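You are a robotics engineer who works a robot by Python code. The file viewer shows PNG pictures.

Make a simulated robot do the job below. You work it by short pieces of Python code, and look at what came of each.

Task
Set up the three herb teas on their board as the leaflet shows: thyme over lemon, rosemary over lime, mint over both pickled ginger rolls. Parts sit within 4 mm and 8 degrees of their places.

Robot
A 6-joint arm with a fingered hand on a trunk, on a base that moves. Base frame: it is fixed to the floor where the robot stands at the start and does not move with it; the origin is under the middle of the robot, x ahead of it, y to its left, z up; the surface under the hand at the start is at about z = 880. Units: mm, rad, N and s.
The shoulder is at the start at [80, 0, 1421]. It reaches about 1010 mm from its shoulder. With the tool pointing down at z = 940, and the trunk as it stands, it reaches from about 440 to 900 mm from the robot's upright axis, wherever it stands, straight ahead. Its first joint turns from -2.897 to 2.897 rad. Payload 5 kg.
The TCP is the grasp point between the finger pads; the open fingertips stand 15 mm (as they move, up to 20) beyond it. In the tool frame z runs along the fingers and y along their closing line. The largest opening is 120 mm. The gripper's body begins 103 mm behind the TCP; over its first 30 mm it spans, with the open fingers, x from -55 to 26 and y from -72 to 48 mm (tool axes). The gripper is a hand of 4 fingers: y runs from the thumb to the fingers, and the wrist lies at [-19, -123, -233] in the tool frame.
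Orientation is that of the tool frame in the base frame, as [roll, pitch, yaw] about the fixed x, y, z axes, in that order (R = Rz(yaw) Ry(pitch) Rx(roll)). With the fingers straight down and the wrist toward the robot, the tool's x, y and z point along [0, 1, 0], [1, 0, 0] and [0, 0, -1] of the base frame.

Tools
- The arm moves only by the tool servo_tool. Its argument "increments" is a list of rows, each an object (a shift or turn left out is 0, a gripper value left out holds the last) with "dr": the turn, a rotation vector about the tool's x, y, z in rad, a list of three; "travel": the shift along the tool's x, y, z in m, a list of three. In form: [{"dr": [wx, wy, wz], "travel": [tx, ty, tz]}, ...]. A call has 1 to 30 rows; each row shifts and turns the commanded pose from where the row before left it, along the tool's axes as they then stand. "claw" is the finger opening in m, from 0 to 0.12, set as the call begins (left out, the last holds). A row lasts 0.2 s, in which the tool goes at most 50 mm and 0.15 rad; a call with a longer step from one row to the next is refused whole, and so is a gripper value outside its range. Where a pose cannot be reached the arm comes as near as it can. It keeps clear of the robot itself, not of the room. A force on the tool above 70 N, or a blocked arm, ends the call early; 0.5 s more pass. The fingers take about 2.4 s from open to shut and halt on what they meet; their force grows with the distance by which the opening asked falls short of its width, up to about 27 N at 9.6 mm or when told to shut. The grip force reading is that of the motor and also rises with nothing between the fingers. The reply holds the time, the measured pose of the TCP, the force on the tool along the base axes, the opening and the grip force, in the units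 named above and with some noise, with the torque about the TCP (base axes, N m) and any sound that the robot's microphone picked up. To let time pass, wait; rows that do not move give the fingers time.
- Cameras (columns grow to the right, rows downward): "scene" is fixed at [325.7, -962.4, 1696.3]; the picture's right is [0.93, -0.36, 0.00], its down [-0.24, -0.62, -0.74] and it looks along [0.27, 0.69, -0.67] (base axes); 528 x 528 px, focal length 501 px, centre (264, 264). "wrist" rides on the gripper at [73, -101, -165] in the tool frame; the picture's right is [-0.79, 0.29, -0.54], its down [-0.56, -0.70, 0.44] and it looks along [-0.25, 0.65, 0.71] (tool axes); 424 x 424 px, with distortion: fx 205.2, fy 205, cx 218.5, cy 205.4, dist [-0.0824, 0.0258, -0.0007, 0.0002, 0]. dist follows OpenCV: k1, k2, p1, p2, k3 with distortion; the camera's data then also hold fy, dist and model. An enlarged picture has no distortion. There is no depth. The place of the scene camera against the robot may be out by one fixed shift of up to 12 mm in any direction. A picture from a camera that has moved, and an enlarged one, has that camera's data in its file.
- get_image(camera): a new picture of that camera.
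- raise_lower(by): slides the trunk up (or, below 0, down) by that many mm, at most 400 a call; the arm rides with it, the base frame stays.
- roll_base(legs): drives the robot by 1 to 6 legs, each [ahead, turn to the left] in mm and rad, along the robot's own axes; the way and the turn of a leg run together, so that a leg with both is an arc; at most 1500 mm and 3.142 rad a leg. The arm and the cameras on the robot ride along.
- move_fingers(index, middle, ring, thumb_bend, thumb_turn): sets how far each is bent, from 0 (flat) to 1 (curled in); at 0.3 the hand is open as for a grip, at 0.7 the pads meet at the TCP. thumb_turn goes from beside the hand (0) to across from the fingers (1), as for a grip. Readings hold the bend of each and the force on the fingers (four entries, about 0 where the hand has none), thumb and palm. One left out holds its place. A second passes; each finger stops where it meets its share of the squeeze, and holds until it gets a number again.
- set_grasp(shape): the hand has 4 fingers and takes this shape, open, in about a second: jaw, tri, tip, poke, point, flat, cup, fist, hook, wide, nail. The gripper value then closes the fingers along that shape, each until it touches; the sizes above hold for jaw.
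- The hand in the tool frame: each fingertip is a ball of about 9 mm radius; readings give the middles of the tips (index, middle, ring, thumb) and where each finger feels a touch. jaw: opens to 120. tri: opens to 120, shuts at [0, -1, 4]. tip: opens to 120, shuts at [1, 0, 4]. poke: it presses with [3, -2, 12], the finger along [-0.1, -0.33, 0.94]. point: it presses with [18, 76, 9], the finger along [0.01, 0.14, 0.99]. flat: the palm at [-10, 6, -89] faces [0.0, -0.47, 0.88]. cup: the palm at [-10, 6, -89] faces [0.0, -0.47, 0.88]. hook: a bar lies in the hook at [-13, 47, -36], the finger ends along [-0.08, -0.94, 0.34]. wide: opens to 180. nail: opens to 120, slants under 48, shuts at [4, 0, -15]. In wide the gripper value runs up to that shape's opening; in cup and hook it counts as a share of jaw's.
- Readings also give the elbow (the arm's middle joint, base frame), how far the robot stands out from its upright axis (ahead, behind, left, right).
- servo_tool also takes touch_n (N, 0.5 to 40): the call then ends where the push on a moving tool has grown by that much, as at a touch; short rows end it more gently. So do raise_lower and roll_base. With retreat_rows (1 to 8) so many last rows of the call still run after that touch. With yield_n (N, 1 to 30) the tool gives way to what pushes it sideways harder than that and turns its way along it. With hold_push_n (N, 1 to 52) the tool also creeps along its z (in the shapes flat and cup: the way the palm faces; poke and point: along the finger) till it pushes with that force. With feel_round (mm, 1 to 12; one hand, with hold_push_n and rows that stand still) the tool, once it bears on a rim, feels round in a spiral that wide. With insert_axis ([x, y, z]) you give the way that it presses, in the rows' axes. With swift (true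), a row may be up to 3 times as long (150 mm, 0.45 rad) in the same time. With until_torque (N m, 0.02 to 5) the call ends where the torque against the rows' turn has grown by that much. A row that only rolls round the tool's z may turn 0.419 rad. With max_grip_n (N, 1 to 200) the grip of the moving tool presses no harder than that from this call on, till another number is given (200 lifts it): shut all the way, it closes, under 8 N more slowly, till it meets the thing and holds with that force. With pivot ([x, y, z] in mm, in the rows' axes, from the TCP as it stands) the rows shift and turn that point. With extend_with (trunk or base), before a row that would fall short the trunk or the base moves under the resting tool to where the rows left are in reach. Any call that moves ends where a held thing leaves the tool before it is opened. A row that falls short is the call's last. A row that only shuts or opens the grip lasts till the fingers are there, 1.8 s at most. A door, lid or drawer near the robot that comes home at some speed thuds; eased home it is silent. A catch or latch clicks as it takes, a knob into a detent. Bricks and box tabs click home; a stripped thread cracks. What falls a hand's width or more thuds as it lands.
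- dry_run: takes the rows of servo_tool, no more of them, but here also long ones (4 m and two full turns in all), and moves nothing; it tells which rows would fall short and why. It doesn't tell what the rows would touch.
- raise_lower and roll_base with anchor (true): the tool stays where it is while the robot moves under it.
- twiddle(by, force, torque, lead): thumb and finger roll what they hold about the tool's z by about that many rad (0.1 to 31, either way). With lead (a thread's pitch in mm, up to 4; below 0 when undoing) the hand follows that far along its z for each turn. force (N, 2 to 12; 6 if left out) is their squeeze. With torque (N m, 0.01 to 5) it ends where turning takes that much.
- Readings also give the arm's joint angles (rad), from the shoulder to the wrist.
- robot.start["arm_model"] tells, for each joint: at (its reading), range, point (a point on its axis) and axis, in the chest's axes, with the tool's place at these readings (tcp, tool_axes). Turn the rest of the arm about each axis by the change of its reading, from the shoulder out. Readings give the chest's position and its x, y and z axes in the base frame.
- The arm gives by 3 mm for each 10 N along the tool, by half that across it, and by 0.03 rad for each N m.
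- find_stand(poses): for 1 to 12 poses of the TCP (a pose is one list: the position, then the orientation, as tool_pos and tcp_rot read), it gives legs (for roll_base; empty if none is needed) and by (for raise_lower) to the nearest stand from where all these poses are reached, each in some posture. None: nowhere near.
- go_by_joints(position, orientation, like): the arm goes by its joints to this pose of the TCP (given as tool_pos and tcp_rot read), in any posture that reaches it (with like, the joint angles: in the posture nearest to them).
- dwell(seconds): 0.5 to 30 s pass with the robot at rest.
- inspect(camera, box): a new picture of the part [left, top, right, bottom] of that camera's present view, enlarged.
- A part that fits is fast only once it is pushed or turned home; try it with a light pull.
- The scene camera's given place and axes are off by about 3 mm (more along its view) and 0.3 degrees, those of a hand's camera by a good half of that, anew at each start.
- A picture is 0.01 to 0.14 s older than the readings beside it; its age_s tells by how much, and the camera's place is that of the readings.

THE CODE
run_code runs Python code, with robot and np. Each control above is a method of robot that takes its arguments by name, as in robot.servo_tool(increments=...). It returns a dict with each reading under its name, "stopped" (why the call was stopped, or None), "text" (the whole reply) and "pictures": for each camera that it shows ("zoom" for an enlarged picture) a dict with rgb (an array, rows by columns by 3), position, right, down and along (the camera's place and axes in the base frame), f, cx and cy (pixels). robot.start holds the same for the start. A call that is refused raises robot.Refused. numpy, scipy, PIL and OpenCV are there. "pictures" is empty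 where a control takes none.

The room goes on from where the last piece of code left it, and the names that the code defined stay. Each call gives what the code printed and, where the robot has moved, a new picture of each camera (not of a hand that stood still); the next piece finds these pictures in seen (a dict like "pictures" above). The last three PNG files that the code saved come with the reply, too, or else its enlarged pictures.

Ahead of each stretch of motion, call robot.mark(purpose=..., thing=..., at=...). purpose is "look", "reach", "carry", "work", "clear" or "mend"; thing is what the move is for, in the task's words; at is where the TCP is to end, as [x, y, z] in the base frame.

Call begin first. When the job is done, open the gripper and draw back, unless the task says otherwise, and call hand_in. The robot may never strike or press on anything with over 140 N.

Request:
begin()

```text
The code runs in /workdir/runs/start0.
time_s: 0.0
tool_pos: [689.4, 186.1, 1168.5]
tcp_rot: [3.141, 0.001, 1.57]
contact_force: [0.1, 0.0, -0.7]
torque: [0.04, 0.01, 0.0]
opening: 119.4
gripper_force: 0.1
shape: jaw
bend: [0.3, 0.3, 0.3, 0.3, 0.97]
finger forces: [0.0, 0.0, 0.0, 0.0, 0.1, 0.0]
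fingertips: [[7.4, 67.3, 3.6], [-14.4, 69.5, 5.1], [-36.3, 69.1, -0.9], [0.5, -69.1, 2.2]]
joint angles: [-0.328, 0.714, 0.0, 1.847, -0.208, -1.934, 0.19]
elbow: [360.1, 93.3, 1139.7]
trunk travel left (down, up): [-700.0, 140.0]
robot x, y, heading: [1.5, -0.5, 0.001]
stands out: [782.0, 296.0, 338.0, 338.0]
chest position: [-0.4, 0.8, 1421.4]
chest axes: [[1.0, 0.0, -0.0001], [0.0, 1.0, -0.0001], [0.0001, 0.0001, 1.0]]
at 0 s; pictures: scene, wrist
```

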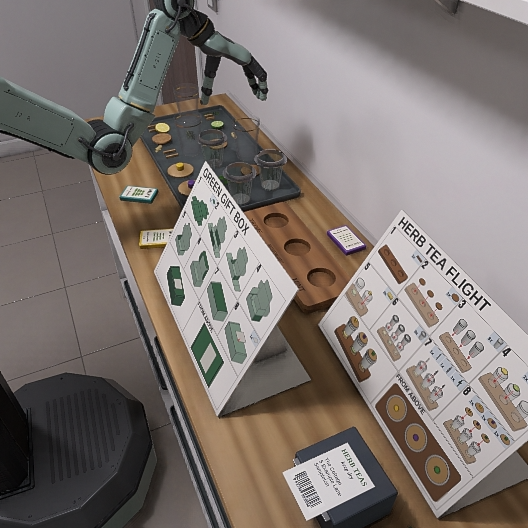

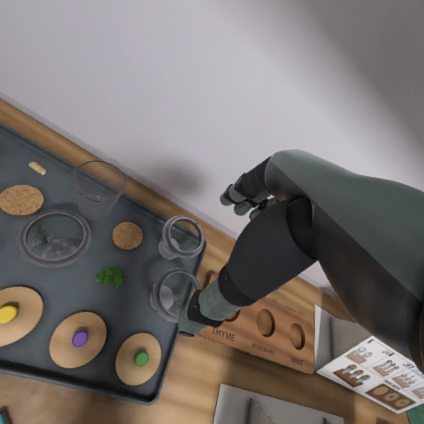

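```python
from PIL import Image
import cv2
def save(p,name,scale=1):
    im=Image.fromarray(p['rgb'] if isinstance(p,dict) else p)
    if scale!=1: im=im.resize((int(im.width*scale),int(im.height*scale)),Image.LANCZOS)
    im.save(name)
def zoom(cam,box,name=None):
    r=robot.inspect(camera=cam,box=box)
    p=r['pictures']['zoom']
    if name: save(p,name)
    return p
print(robot.start.keys())
print(robot.start['arm_model'])
z1=zoom('scene',[315,200,528,528],'a.png')
z2=zoom('scene',[130,80,310,260],'b.png')
print(z1['rgb'].shape, {k:v for k,v in z1.items() if k!='rgb'})
print({k:v for k,v in robot.start['pictures']['wrist'].items() if k!='rgb'})
```

```text
dict_keys(['stopped', 'text', 'time_s', 'tool_pos', 'tcp_rot', 'contact_force', 'torque', 'opening', 'gripper_force', 'shape', 'bend', 'finger forces', 'fingertips', 'joint angles', 'elbow', 'trunk travel left (down, up)', 'robot x, y, heading', 'stands out', 'chest position', 'chest axes', 'pictures', 'arm_model'])
{'at': [-0.32777, 0.71367, 0.0, 1.84708, -0.20857, -1.93365, 0.19024], 'range': [[-2.86234, 2.86234], [-1.15192, 2.16421], [0.0, 0.0], [0.03491, 2.56563], [-2.86234, 2.86234], [-2.00713, 2.00713], [-3.00197, 3.00197]], 'point': [[79.8, -0.1, 105.1], [79.9, -0.1, 0.1], [155.5, 25.7, -92.2], [359.9, 95.2, -282.3], [447.0, 124.8, -212.6], [567.0, 165.6, -19.4], [609.2, 165.6, -75.3]], 'axis': [[0.0001, 0.0001, -1.0], [0.322, -0.9467, 0.0], [0.0, 0.0, 0.0], [0.322, -0.9467, 0.0], [0.5194, 0.1766, 0.8361], [0.1512, -0.982, 0.1135], [0.6019, 0.0003, -0.7986]], 'slides': [False, False, False, False, False, False, False], 'tcp': [690.0, 185.1, -252.4], 'tool_axes': [[-0.0002, 1.0, 0.0003], [1.0, 0.0002, 0.0001], [0.0001, 0.0003, -1.0]]}
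(528, 528, 3) {'position': array([ 325.7, -962.4, 1696.3]), 'right': array([ 0.933 , -0.3598,  0.    ]), 'down': array([-0.2407, -0.6243, -0.7432]), 'along': array([ 0.2674,  0.6934, -0.6691]), 'f': 806.2, 'cx': 103.0, 'cy': 103.0, 'age_s': 0.1}
{'position': array([ 588.8,  256.6, 1333.1]), 'right': array([ 0.2886, -0.788 ,  0.544 ]), 'down': array([-0.6998, -0.5613, -0.4418]), 'along': array([ 0.6535, -0.2531, -0.7134]), 'f': 205.2, 'cx': 218.5, 'cy': 205.4, 'fy': 205.0, 'dist': array([-0.0824,  0.0258, -0.0007,  0.0002,  0.    ]), 'model': 'radial', 'age_s': 0.038}
at 0 s; pictures: a.png, b.png
```

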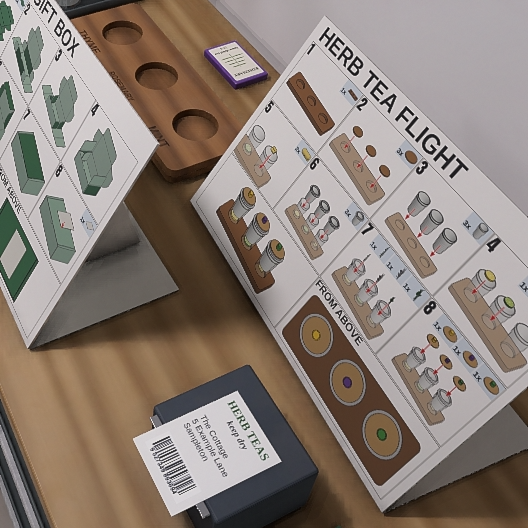

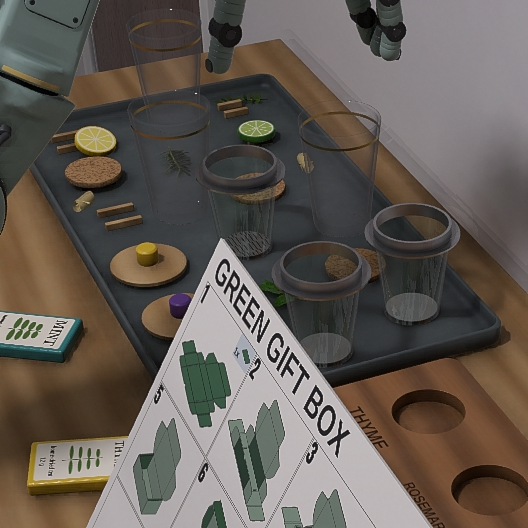

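```python
z=zoom('scene',[330,230,430,330]); save(z,'a.png',2)
z=zoom('scene',[428,280,528,380]); save(z,'b.png',2)
z=zoom('scene',[428,350,528,450]); save(z,'c.png',2)
```

```text
at 0 s; pictures: a.png, b.png, c.png
```

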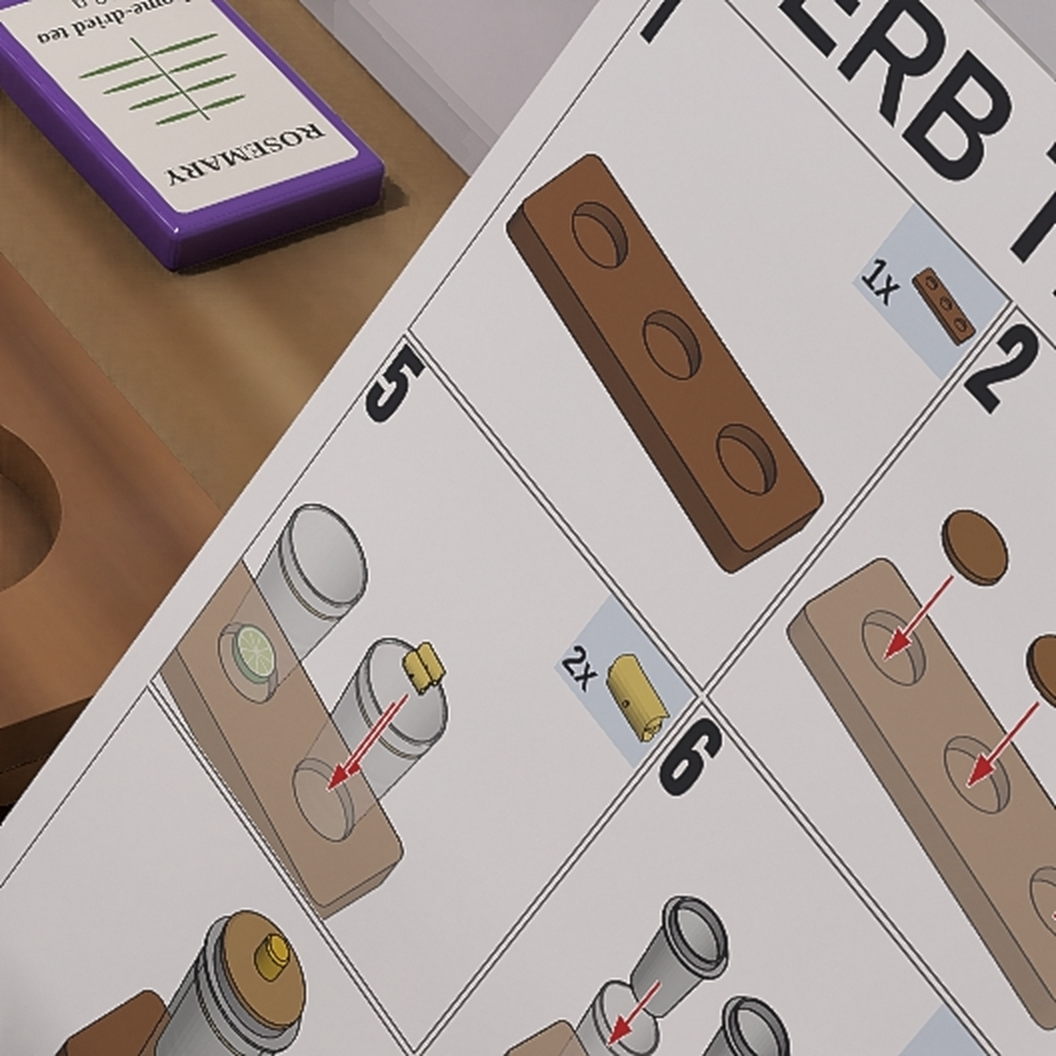

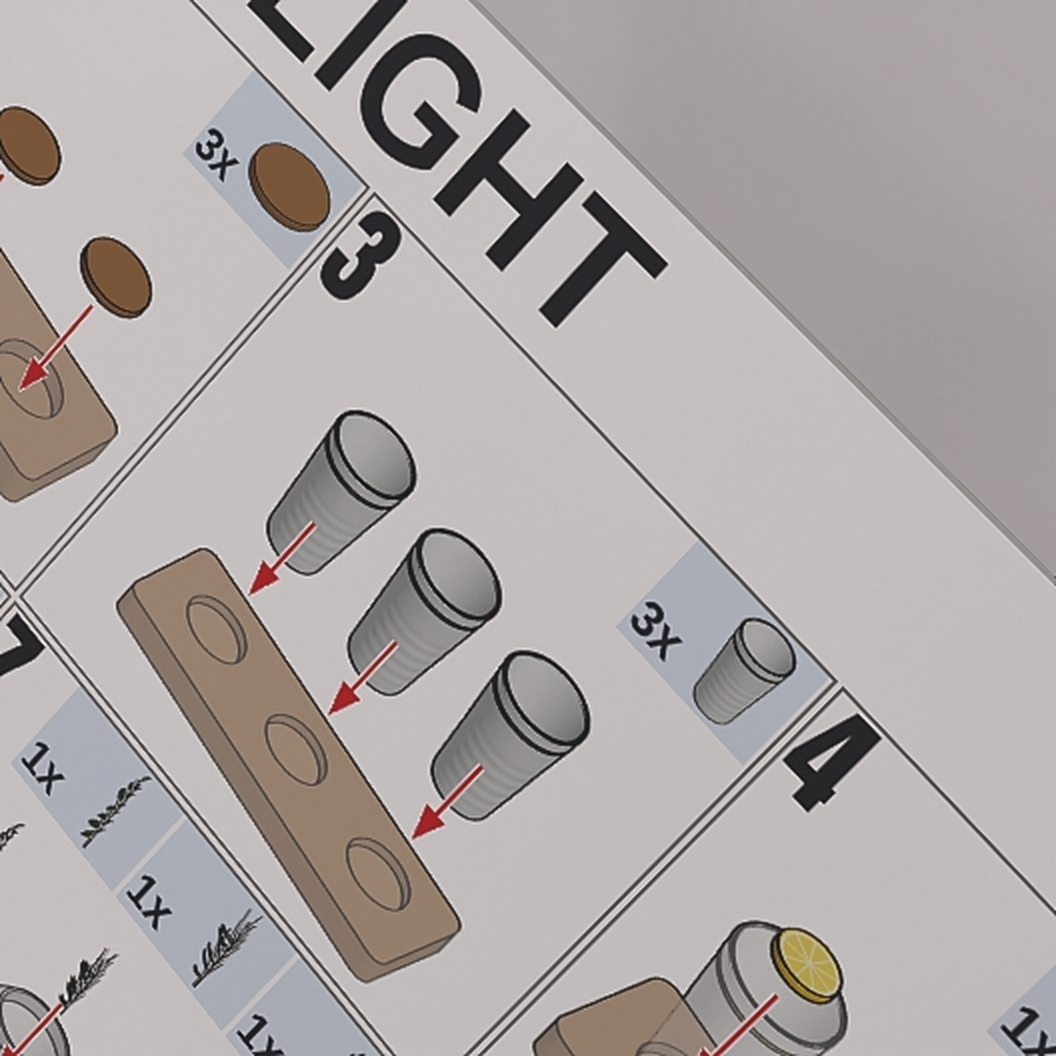

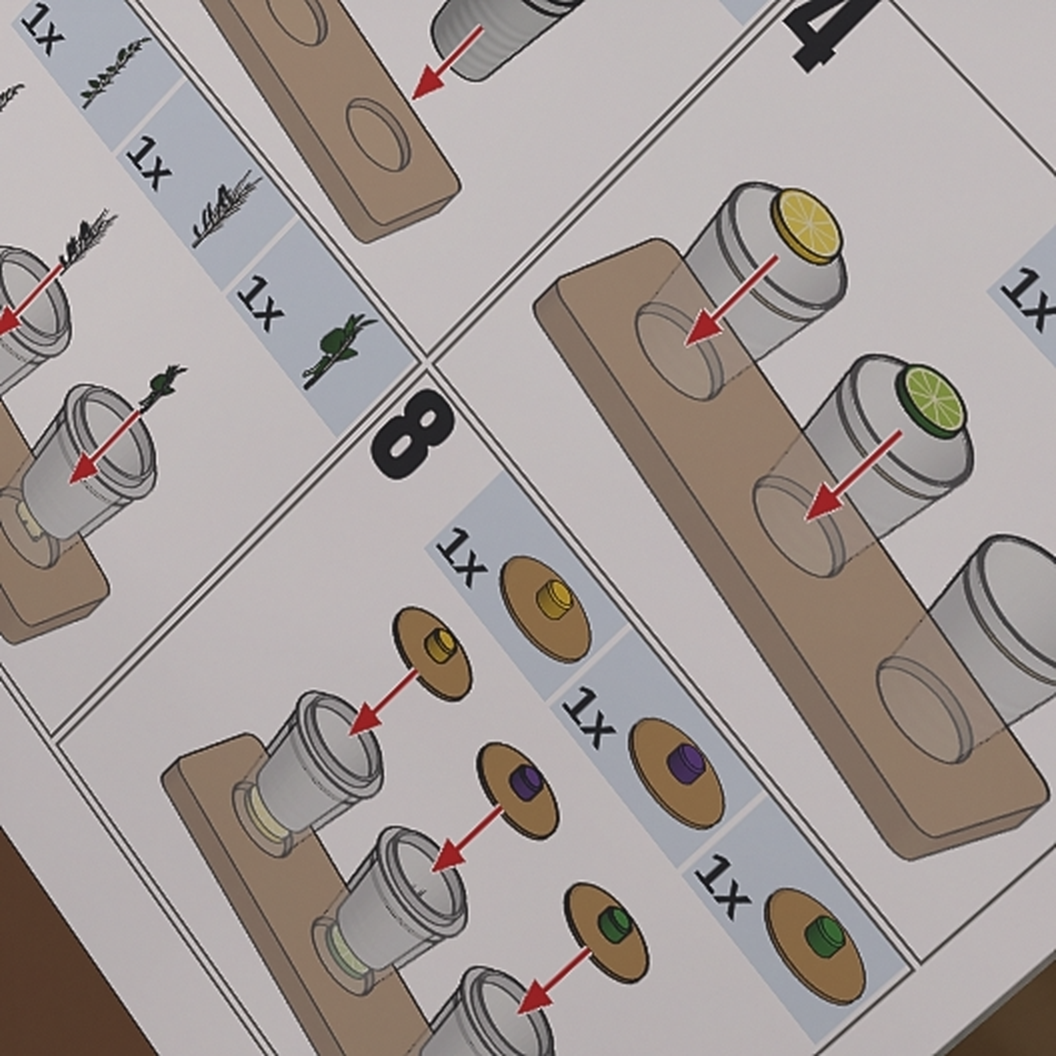

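```python
z=zoom('scene',[320,295,410,385]); save(z,'a.png',2)
z=zoom('scene',[385,325,475,415]); save(z,'b.png',2)
z=zoom('scene',[360,380,490,510]); save(z,'c.png',2)
```

```text
at 0 s; pictures: a.png, b.png, c.png
```

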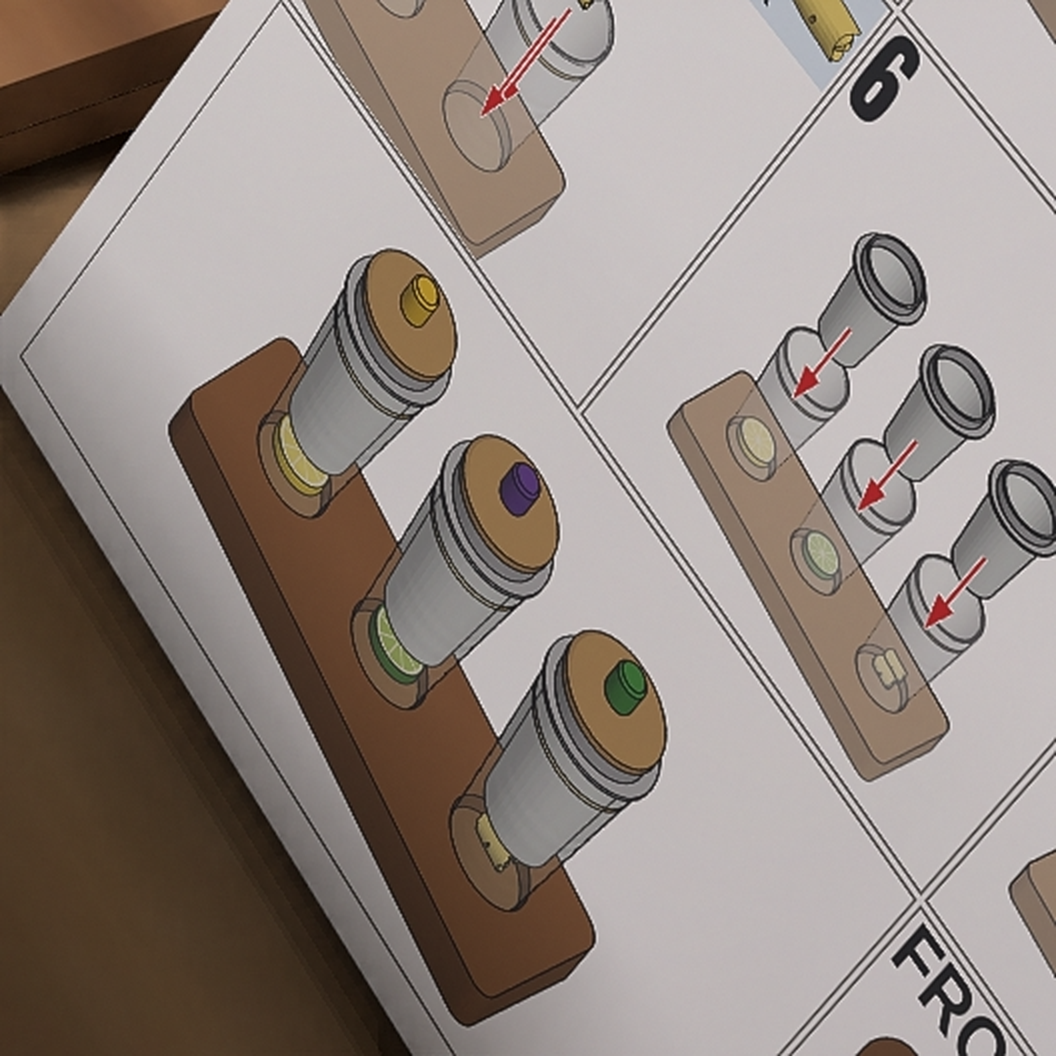

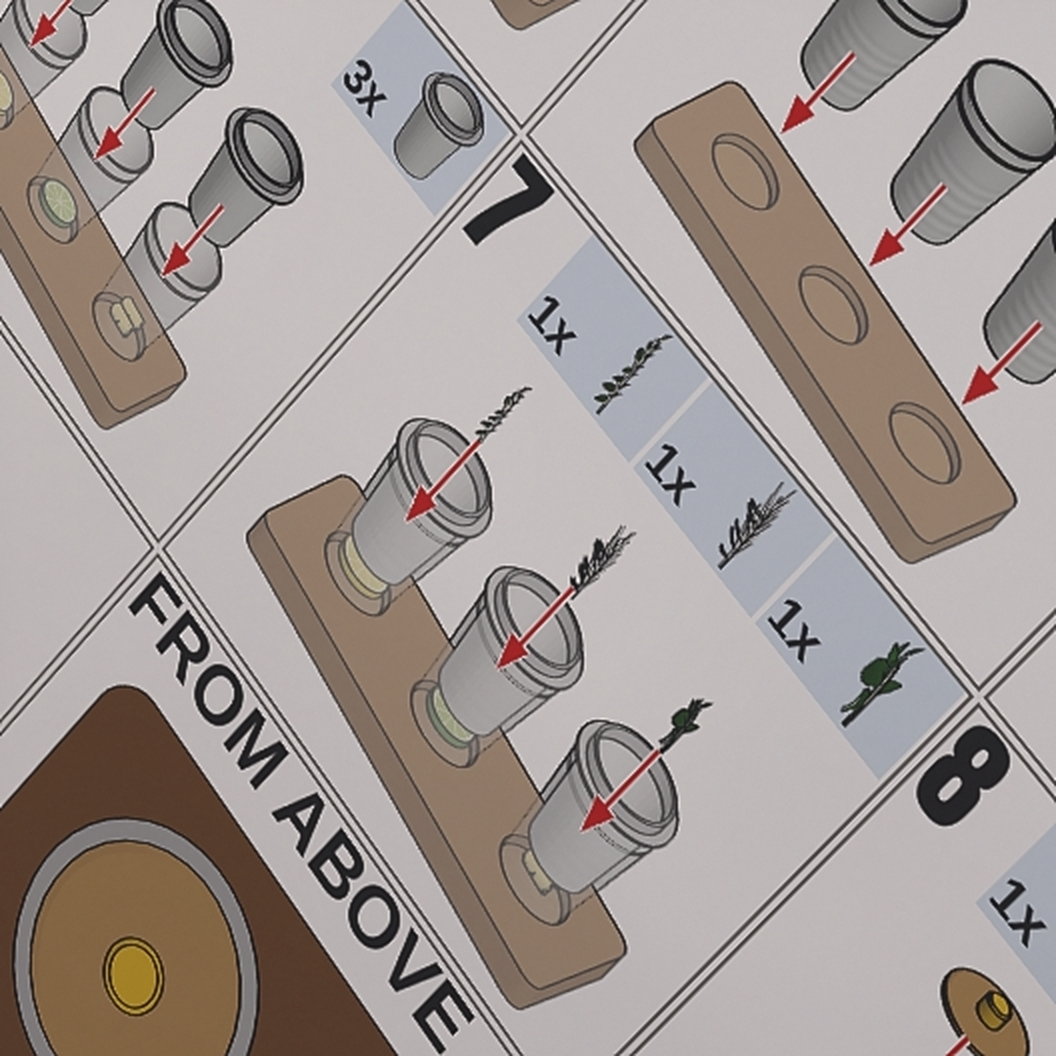

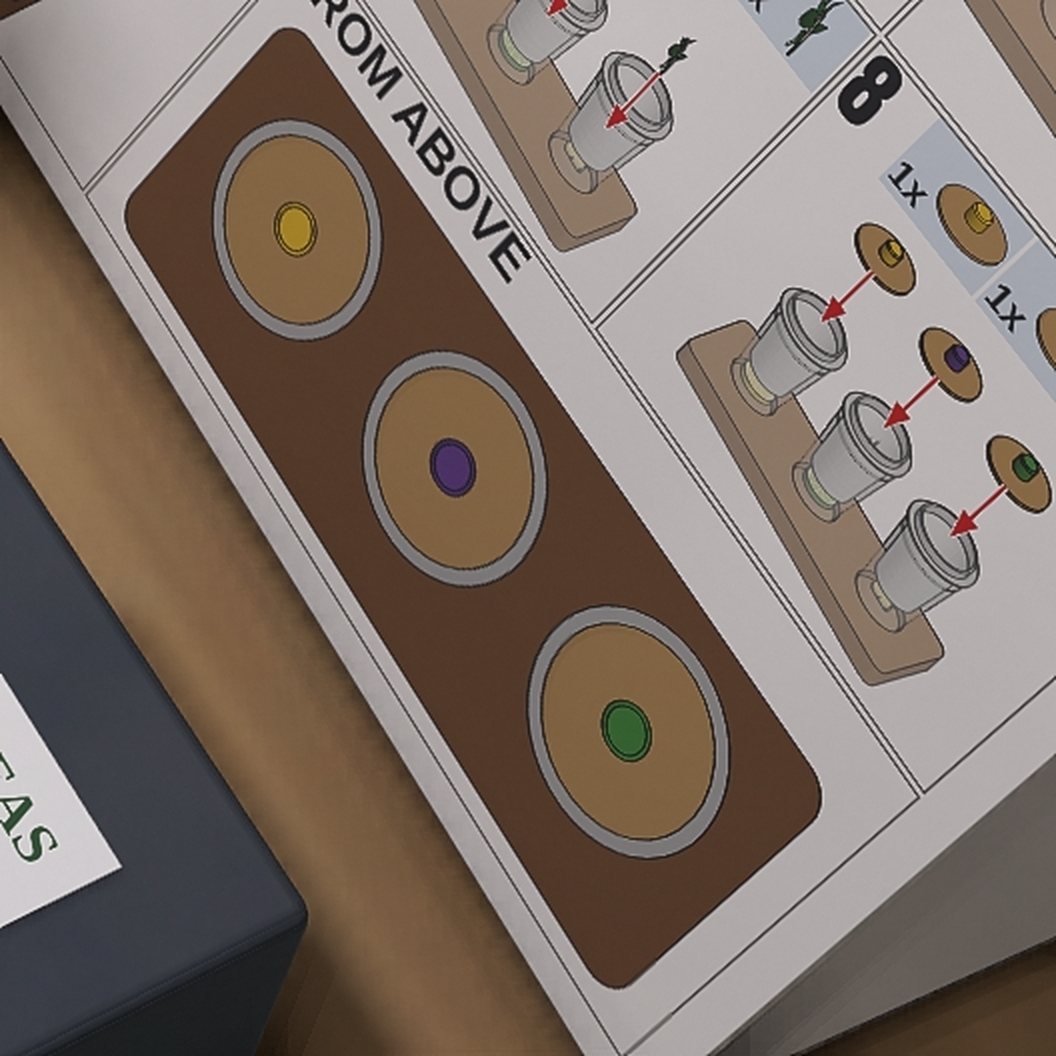

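```python
zs={}
zs['a']=zoom('scene',[135,100,223,188]); save(zs['a'],'a.png',2)
zs['b']=zoom('scene',[185,80,273,168]); save(zs['b'],'b.png',2)
zs['c']=zoom('scene',[210,130,305,225]); save(zs['c'],'c.png',2)
```

```text
at 0 s; pictures: a.png, b.png, c.png
```

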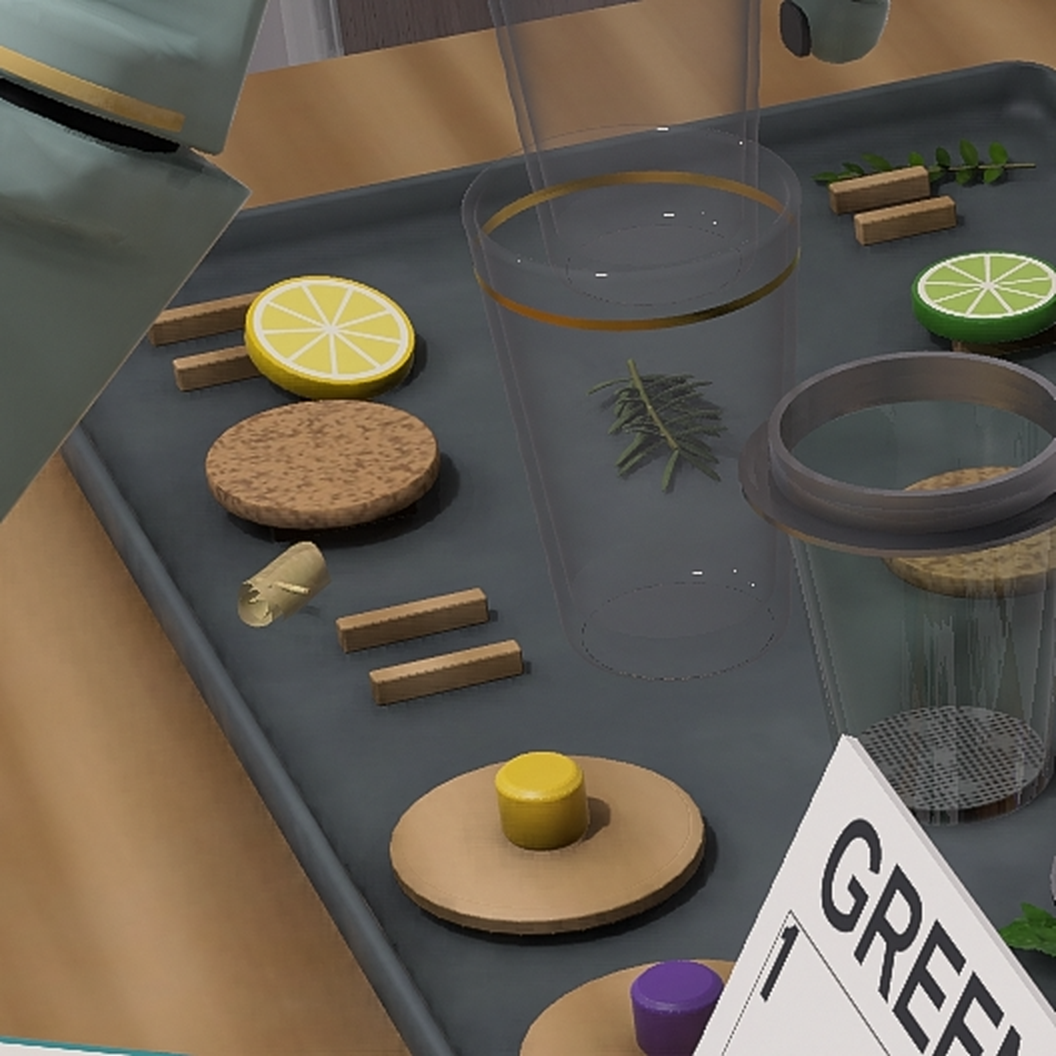

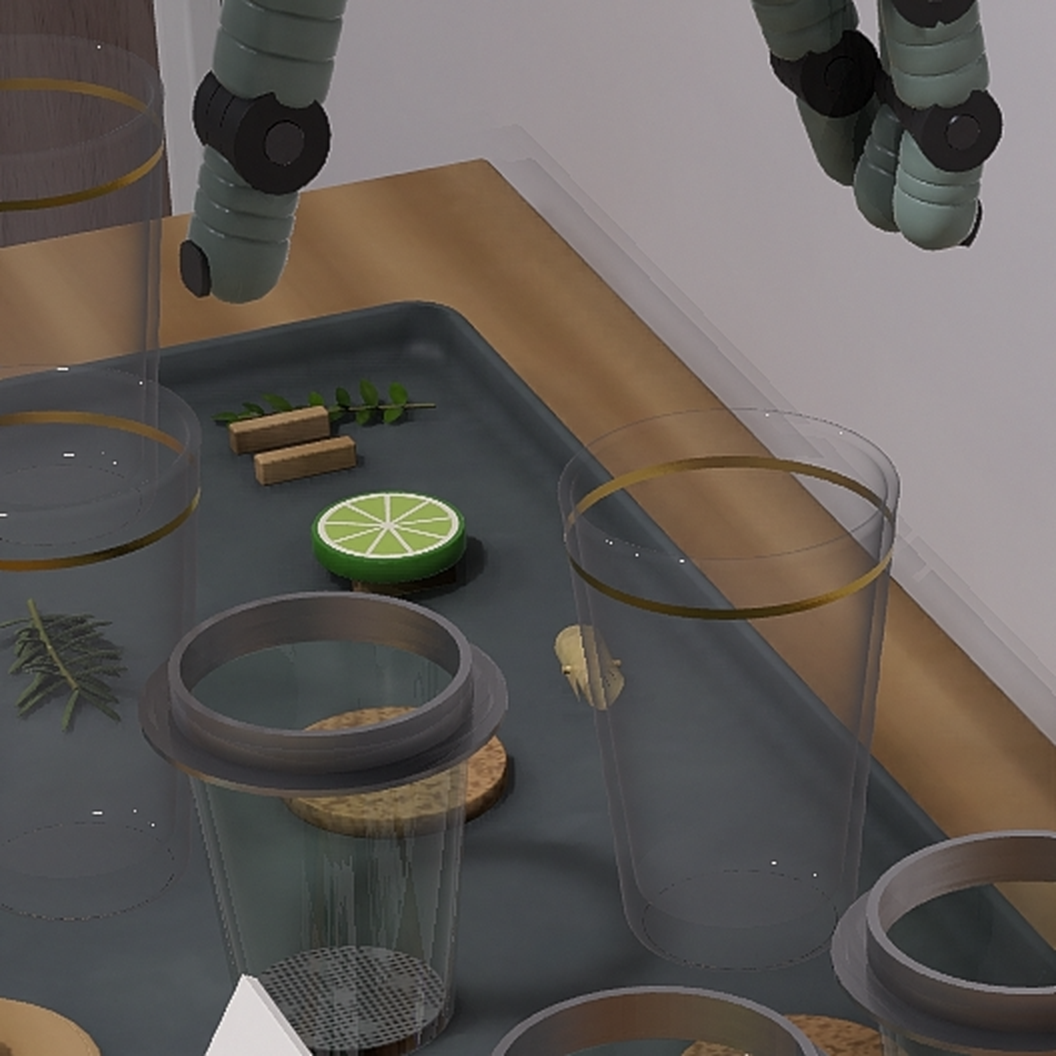

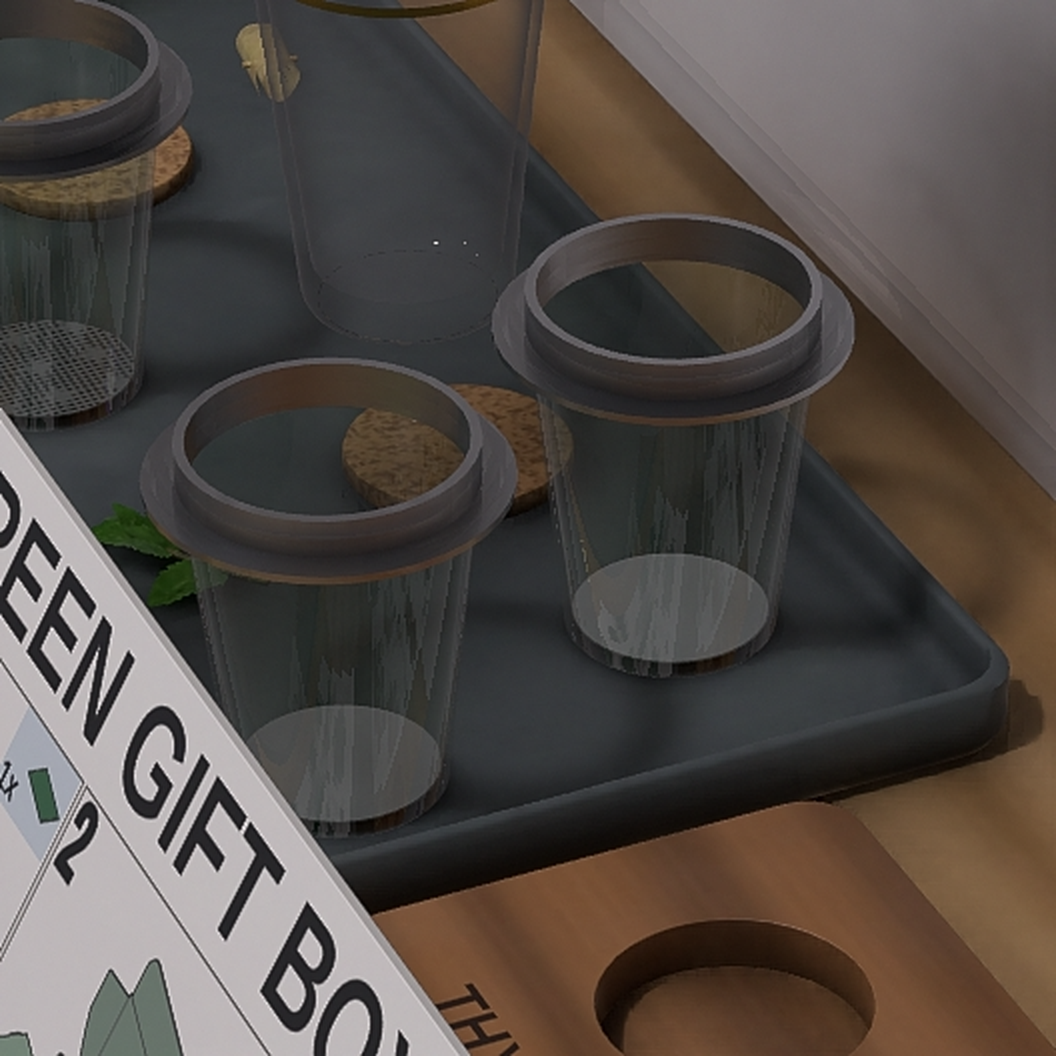

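```python
zs['wa']=zoom('wrist',[0,130,150,280]); save(zs['wa'],'a.png',2)
zs['wb']=zoom('wrist',[0,220,204,424]); save(zs['wb'],'b.png',2)
zs['wc']=zoom('wrist',[150,210,350,410]); save(zs['wc'],'c.png',2)
for k in ['wa','wb','wc']: print(zs[k]['rgb'].shape,{a:b for a,b in zs[k].items() if a!='rgb'})
```

```text
(424, 424, 3) {'position': array([ 588.8,  256.6, 1333.1]), 'right': array([ 0.2886, -0.788 ,  0.544 ]), 'down': array([-0.6998, -0.5613, -0.4418]), 'along': array([ 0.6535, -0.2531, -0.7134]), 'f': 527.7, 'cx': 601.8, 'cy': 212.2, 'age_s': 0.038}
(424, 424, 3) {'position': array([ 588.8,  256.6, 1333.1]), 'right': array([ 0.2886, -0.788 ,  0.544 ]), 'down': array([-0.6998, -0.5613, -0.4418]), 'along': array([ 0.6535, -0.2531, -0.7134]), 'f': 395.0, 'cx': 451.4, 'cy': -28.3, 'age_s': 0.038}
(424, 424, 3) {'position': array([ 588.8,  256.6, 1333.1]), 'right': array([ 0.2886, -0.788 ,  0.544 ]), 'down': array([-0.6998, -0.5613, -0.4418]), 'along': array([ 0.6535, -0.2531, -0.7134]), 'f': 404.4, 'cx': 145.3, 'cy': -9.1, 'age_s': 0.038}
at 0 s; pictures: a.png, b.png, c.png
```

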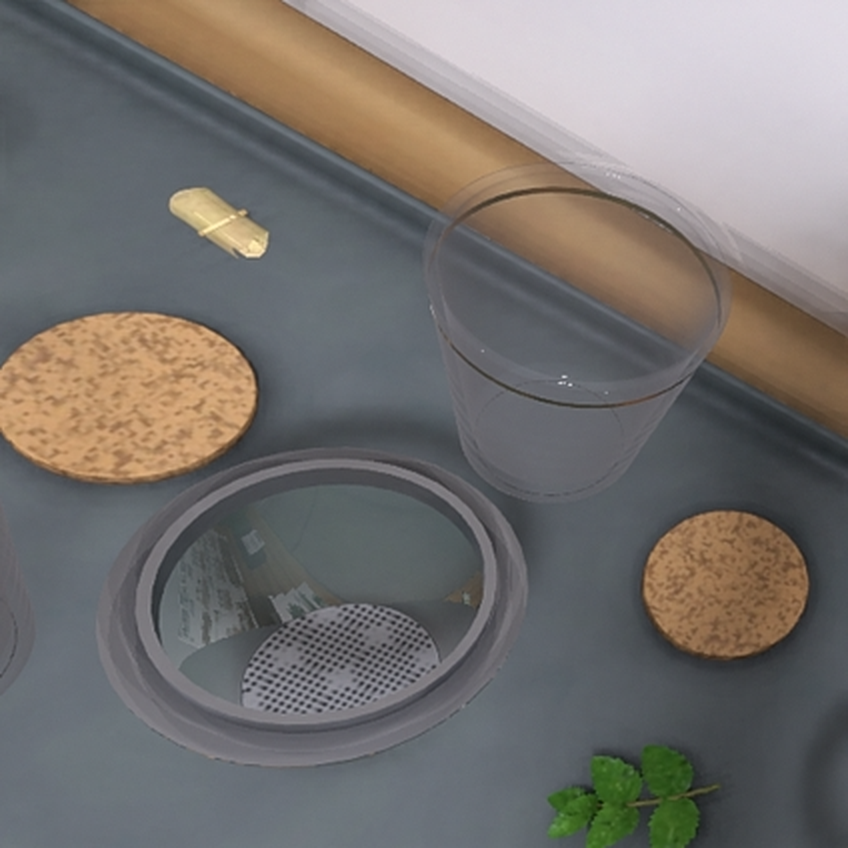

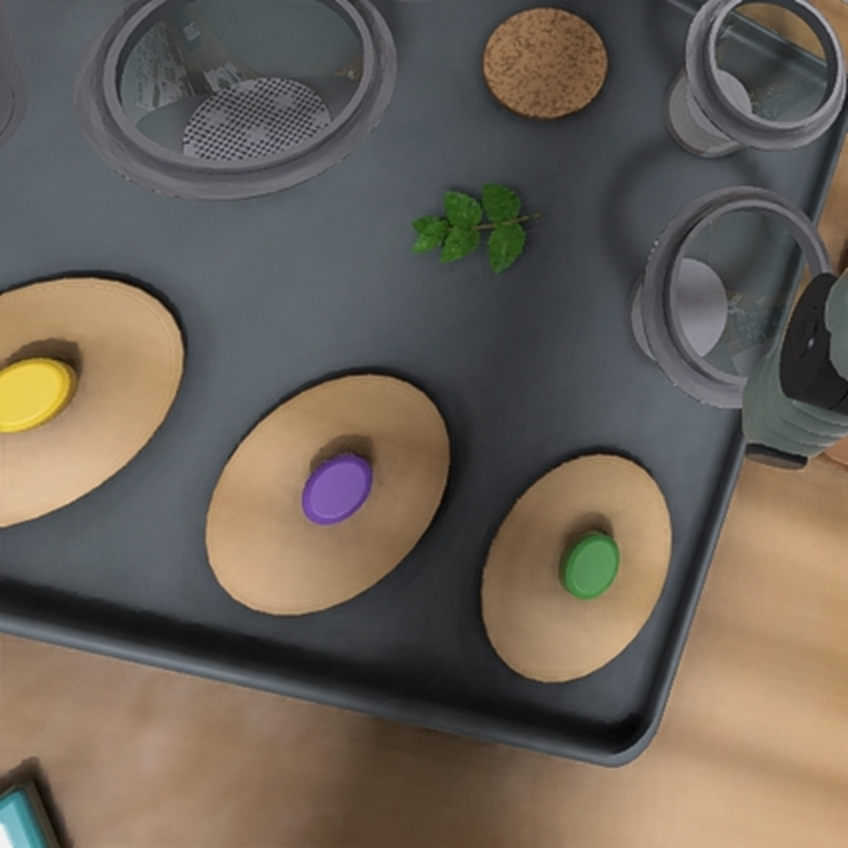

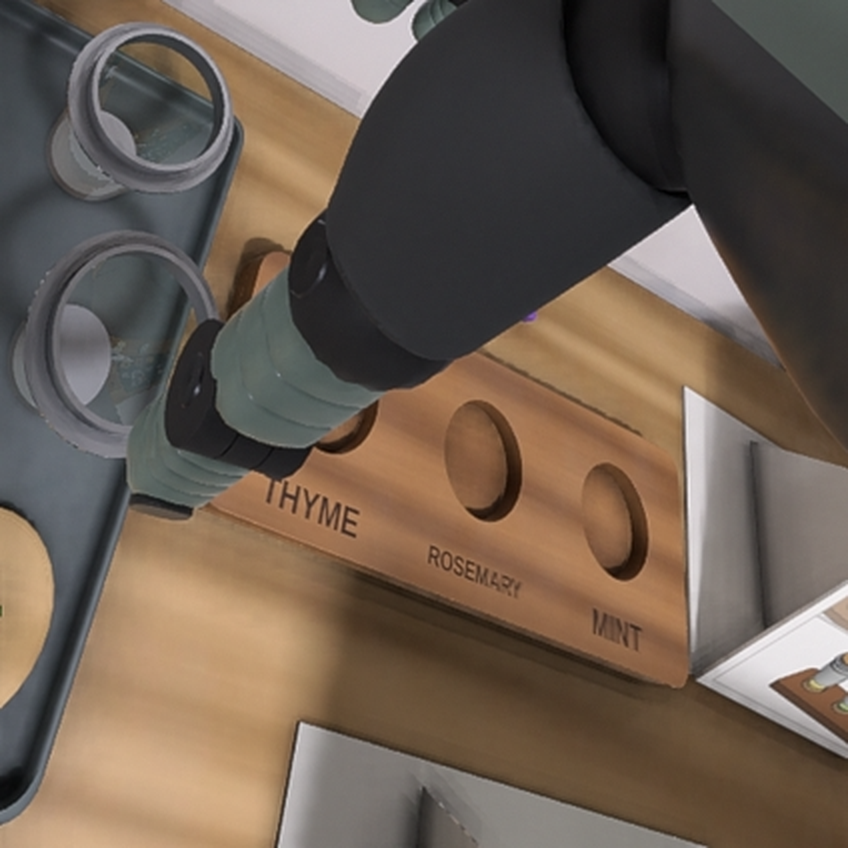

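```python
from scipy.spatial.transform import Rotation as Rot
from scipy.optimize import least_squares
np.set_printoptions(precision=1,suppress=True,linewidth=160)
def axes(p):
    M=np.array([p['right'],p['down'],p['along']],float)
    u,s,vt=np.linalg.svd(M); return u@vt
def ray(p,u,v,s=1):
    # u,v in an image upscaled by s (pixel-edge coordinates)
    u=u/s; v=v/s
    fy=p.get('fy',p['f'])
    if 'dist' in p and p['dist'] is not None:
        K=np.array([[p['f'],0,p['cx']],[0,fy,p['cy']],[0,0,1]])
        x,y=cv2.undistortPoints(np.array([[[u,v]]],float),K,np.array(p['dist'],float))[0,0]
    else:
        x=(u-p['cx'])/p['f']; y=(v-p['cy'])/fy
    d=axes(p).T@np.array([x,y,1.]); return np.array(p['position'],float),d/np.linalg.norm(d)
def proj(p,P,s=1):
    P=np.atleast_2d(np.array(P,float))
    c=(P-p['position'])@axes(p).T
    x=c[:,0]/c[:,2]; y=c[:,1]/c[:,2]
    if 'dist' in p and p['dist'] is not None:
        k1,k2,p1,p2,k3=p['dist']; r2=x*x+y*y; rad=1+k1*r2+k2*r2*r2+k3*r2**3
        x,y=x*rad+2*p1*x*y+p2*(r2+2*x*x), y*rad+p1*(r2+2*y*y)+2*p2*x*y
    return np.c_[p['f']*x+p['cx'],p.get('fy',p['f'])*y+p['cy']]*s
def onz(p,u,v,z,s=1):
    o,d=ray(p,u,v,s); return o+d*(z-o[2])/d[2]
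def tri(*rays):
    A=np.zeros((3,3)); b=np.zeros(3)
    for o,d in rays:
        M=np.eye(3)-np.outer(d,d); A+=M; b+=M@o
    X=np.linalg.solve(A,b)
    return X,[round(float(np.linalg.norm(np.cross(X-o,d))),1) for o,d in rays]
def topview(p,z,x0,x1,y0,y1,sc=2,grid=50):
    # rows: x decreasing (up = ahead), cols: y decreasing (right = robot's right)
    H=int((x1-x0)*sc); W=int((y1-y0)*sc)
    xs=x1-(np.arange(H)+.5)/sc; ys=y1-(np.arange(W)+.5)/sc
    X,Y=np.meshgrid(xs,ys,indexing='ij')
    P=np.c_[X.ravel(),Y.ravel(),np.full(X.size,z)]
    uv=proj(p,P)-0.5
    im=cv2.remap(p['rgb'],uv[:,0].reshape(H,W).astype('f4'),uv[:,1].reshape(H,W).astype('f4'),cv2.INTER_CUBIC)
    im=np.ascontiguousarray(im)
    if grid:
        for x in np.arange(np.ceil(x0/grid)*grid,x1,grid):
            r=int((x1-x)*sc); cv2.line(im,(0,r),(12,r),(255,255,0),1); cv2.putText(im,str(int(x)),(14,r+4),0,0.4,(255,255,0),1)
            for y in np.arange(np.ceil(y0/grid)*grid,y1,grid):
                c=int((y1-y)*sc); cv2.drawMarker(im,(c,r),(0,255,255),cv2.MARKER_CROSS,6,1)
        for y in np.arange(np.ceil(y0/grid)*grid,y1,grid):
            c=int((y1-y)*sc); cv2.putText(im,str(int(y)),(c-12,12),0,0.4,(255,255,0),1)
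    return im
W0=robot.start['pictures']['wrist']; S0=robot.start['pictures']['scene']
print('yellow knob',tri(ray(zs['a'],540,774,2),ray(zs['wb'],27,395,2)))
print('purple knob',tri(ray(zs['a'],677,984,2),ray(zs['wb'],337,489,2)))
print('coaster mid',tri(ray(zs['b'],395,765,2),ray(zs['wa'],127,395,2)))
print('coaster 3',tri(ray(zs['c'],458,443,2),ray(zs['wa'],726,583,2)))
print('ginger',tri(ray(zs['b'],589,667,2),ray(zs['wa'],220,222,2)))
print('inf A top',tri(ray(zs['b'],320,665,2),ray(zs['wa'],316,592,2)))
print('inf A bottom',tri(ray(zs['b'],350,992,2),ray(zs['wa'],340,668,2)))
print('inf C top',tri(ray(zs['c'],673,289,2),ray(zs['wc'],160,98,2)))
print('inf C bot',tri(ray(zs['c'],671,607,2),ray(zs['wc'],101,145,2)))
print('glass3 gold',tri(ray(zs['b'],730,537,2),ray(zs['wa'],580,296,2)))
print('glass3 bot',tri(ray(zs['b'],740,918,2),ray(zs['wa'],550,438,2)))
zs['d']=zoom('scene',[250,200,345,295]); save(zs['d'],'a.png',2)
save(topview(W0,885,450,900,-350,450,1.3),'b.png')
save(topview(S0,885,400,950,-500,650,1),'c.png')
```

```text
yellow knob (array([566.1, 336.1, 923.7]), [5.5, 5.5])
purple knob (array([573.2, 235.3, 922.2]), [5.0, 5.0])
coaster mid (array([714.2, 449. , 906.6]), [3.0, 3.0])
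coaster 3 (array([760.4, 264.8, 904.8]), [2.6, 2.6])
ginger (array([777.9, 475. , 911.3]), [3.3, 3.3])
inf A top (array([667.8, 344. , 995.5]), [2.5, 2.5])
inf A bottom (array([671.7, 346.5, 903. ]), [4.3, 4.3])
inf C top (array([785.5, 175.8, 993.7]), [1.7, 1.7])
inf C bot (array([788.2, 173.4, 903.6]), [5.3, 5.3])
glass3 gold (array([ 775.2,  349.5, 1007.7]), [1.8, 1.8])
glass3 bot (array([776.3, 349.7, 901.1]), [2.7, 2.7])
at 0 s; pictures: a.png, b.png, c.png
```

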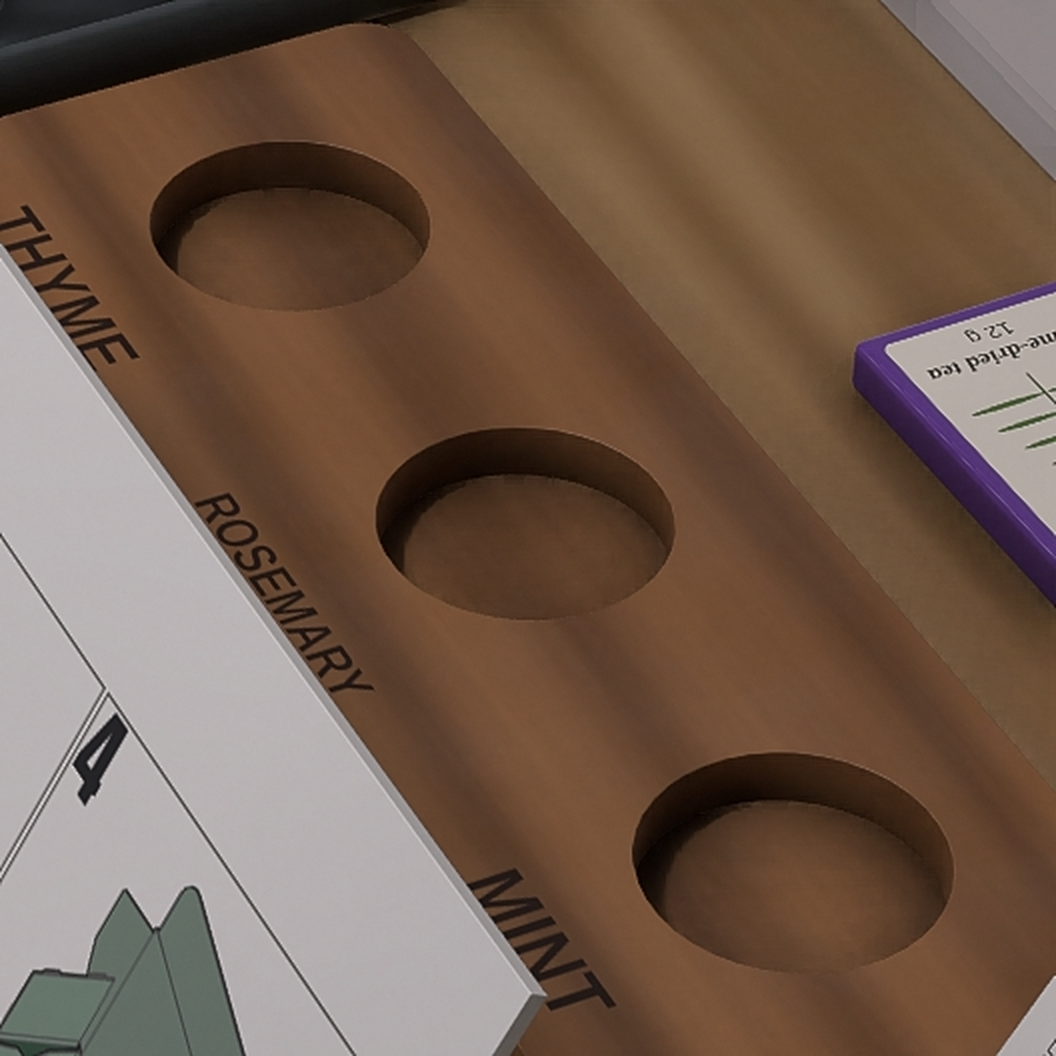

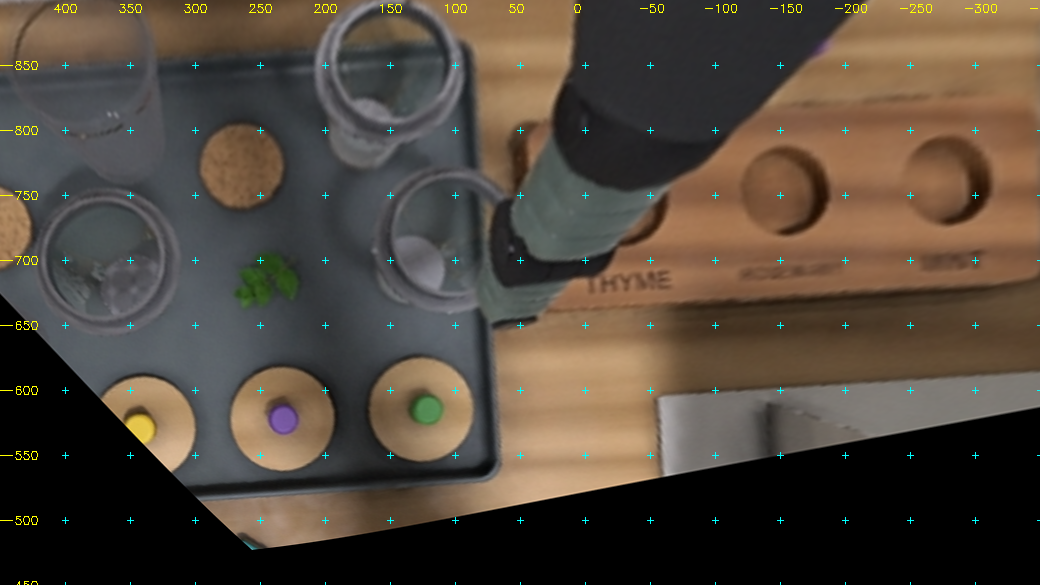

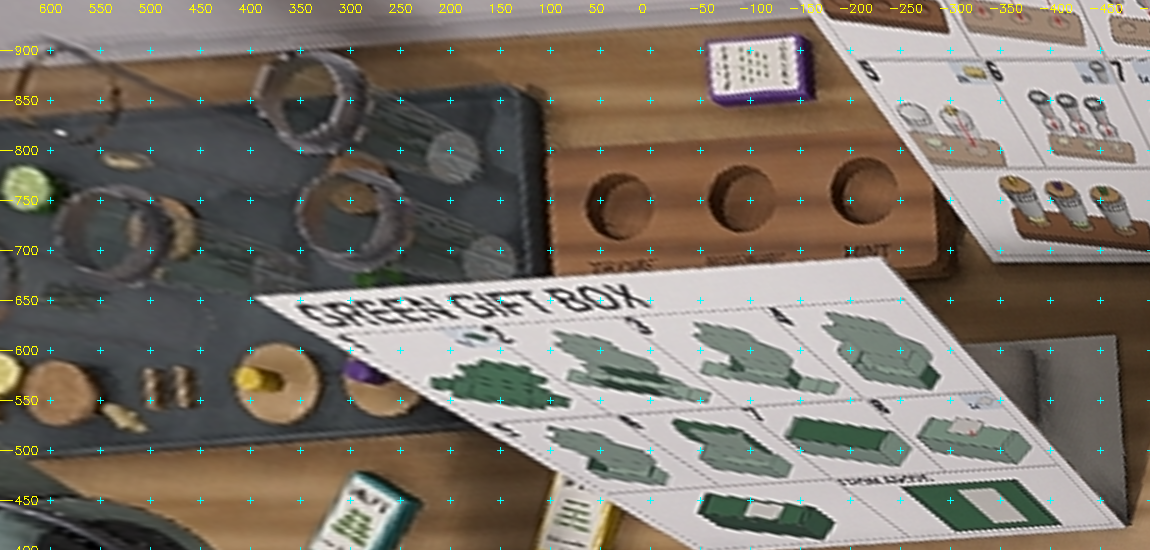

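```python
def mosaic(cam='scene',box=(110,60,374,324),step=88):
    out=[]
    for v in range(box[1],box[3],step):
        for u in range(box[0],box[2],step):
            out.append(zoom(cam,[u,v,u+step,v+step]))
    return out
def stitch(tiles,base,box,k=6):
    # a virtual undistorted picture, k times enlarged
    p={'position':base['position'],'right':base['right'],'down':base['down'],'along':base['along'],'f':base['f']*k,'cx':(base['cx']-box[0])*k,'cy':(base['cy']-box[1])*k}
    W=(box[2]-box[0])*k; H=(box[3]-box[1])*k
    im=np.zeros((H,W,3),np.uint8); best=np.full((H,W),-1e9,'f4')
    U,V=np.meshgrid(np.arange(W)+.5,np.arange(H)+.5)
    x=(U-p['cx'])/p['f']; y=(V-p['cy'])/p['f']
    for t in tiles:
        u=(x*t['f']+t['cx']).astype('f4'); v=(y*t['f']+t['cy']).astype('f4')
        h,w=t['rgb'].shape[:2]
        m=np.minimum(np.minimum(u,w-u),np.minimum(v,h-v))
        sel=(m>-0.6)&(m>best)
        r=cv2.remap(t['rgb'],u-.5,v-.5,cv2.INTER_CUBIC,borderMode=cv2.BORDER_REPLICATE)
        im[sel]=r[sel]; best[sel]=m[sel]
    p['rgb']=im; return p
tl=mosaic()
print([(t['f'],t['cx'],t['cy']) for t in tl]); print(S0['f'],S0['cx'],S0['cy'])
SB=stitch(tl,S0,(110,60,374,324))
save(SB,'a.png')
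```

```text
[(3005.0, 924.0, 1224.0), (3005.0, 396.0, 1224.0), (3005.0, -132.0, 1224.0), (3005.0, 924.0, 696.0), (3005.0, 396.0, 696.0), (3005.0, -132.0, 696.0), (3005.0, 924.0, 168.0), (3005.0, 396.0, 168.0), (3005.0, -132.0, 168.0)]
500.8 264.0 264.0
at 0 s; pictures: a.png
```

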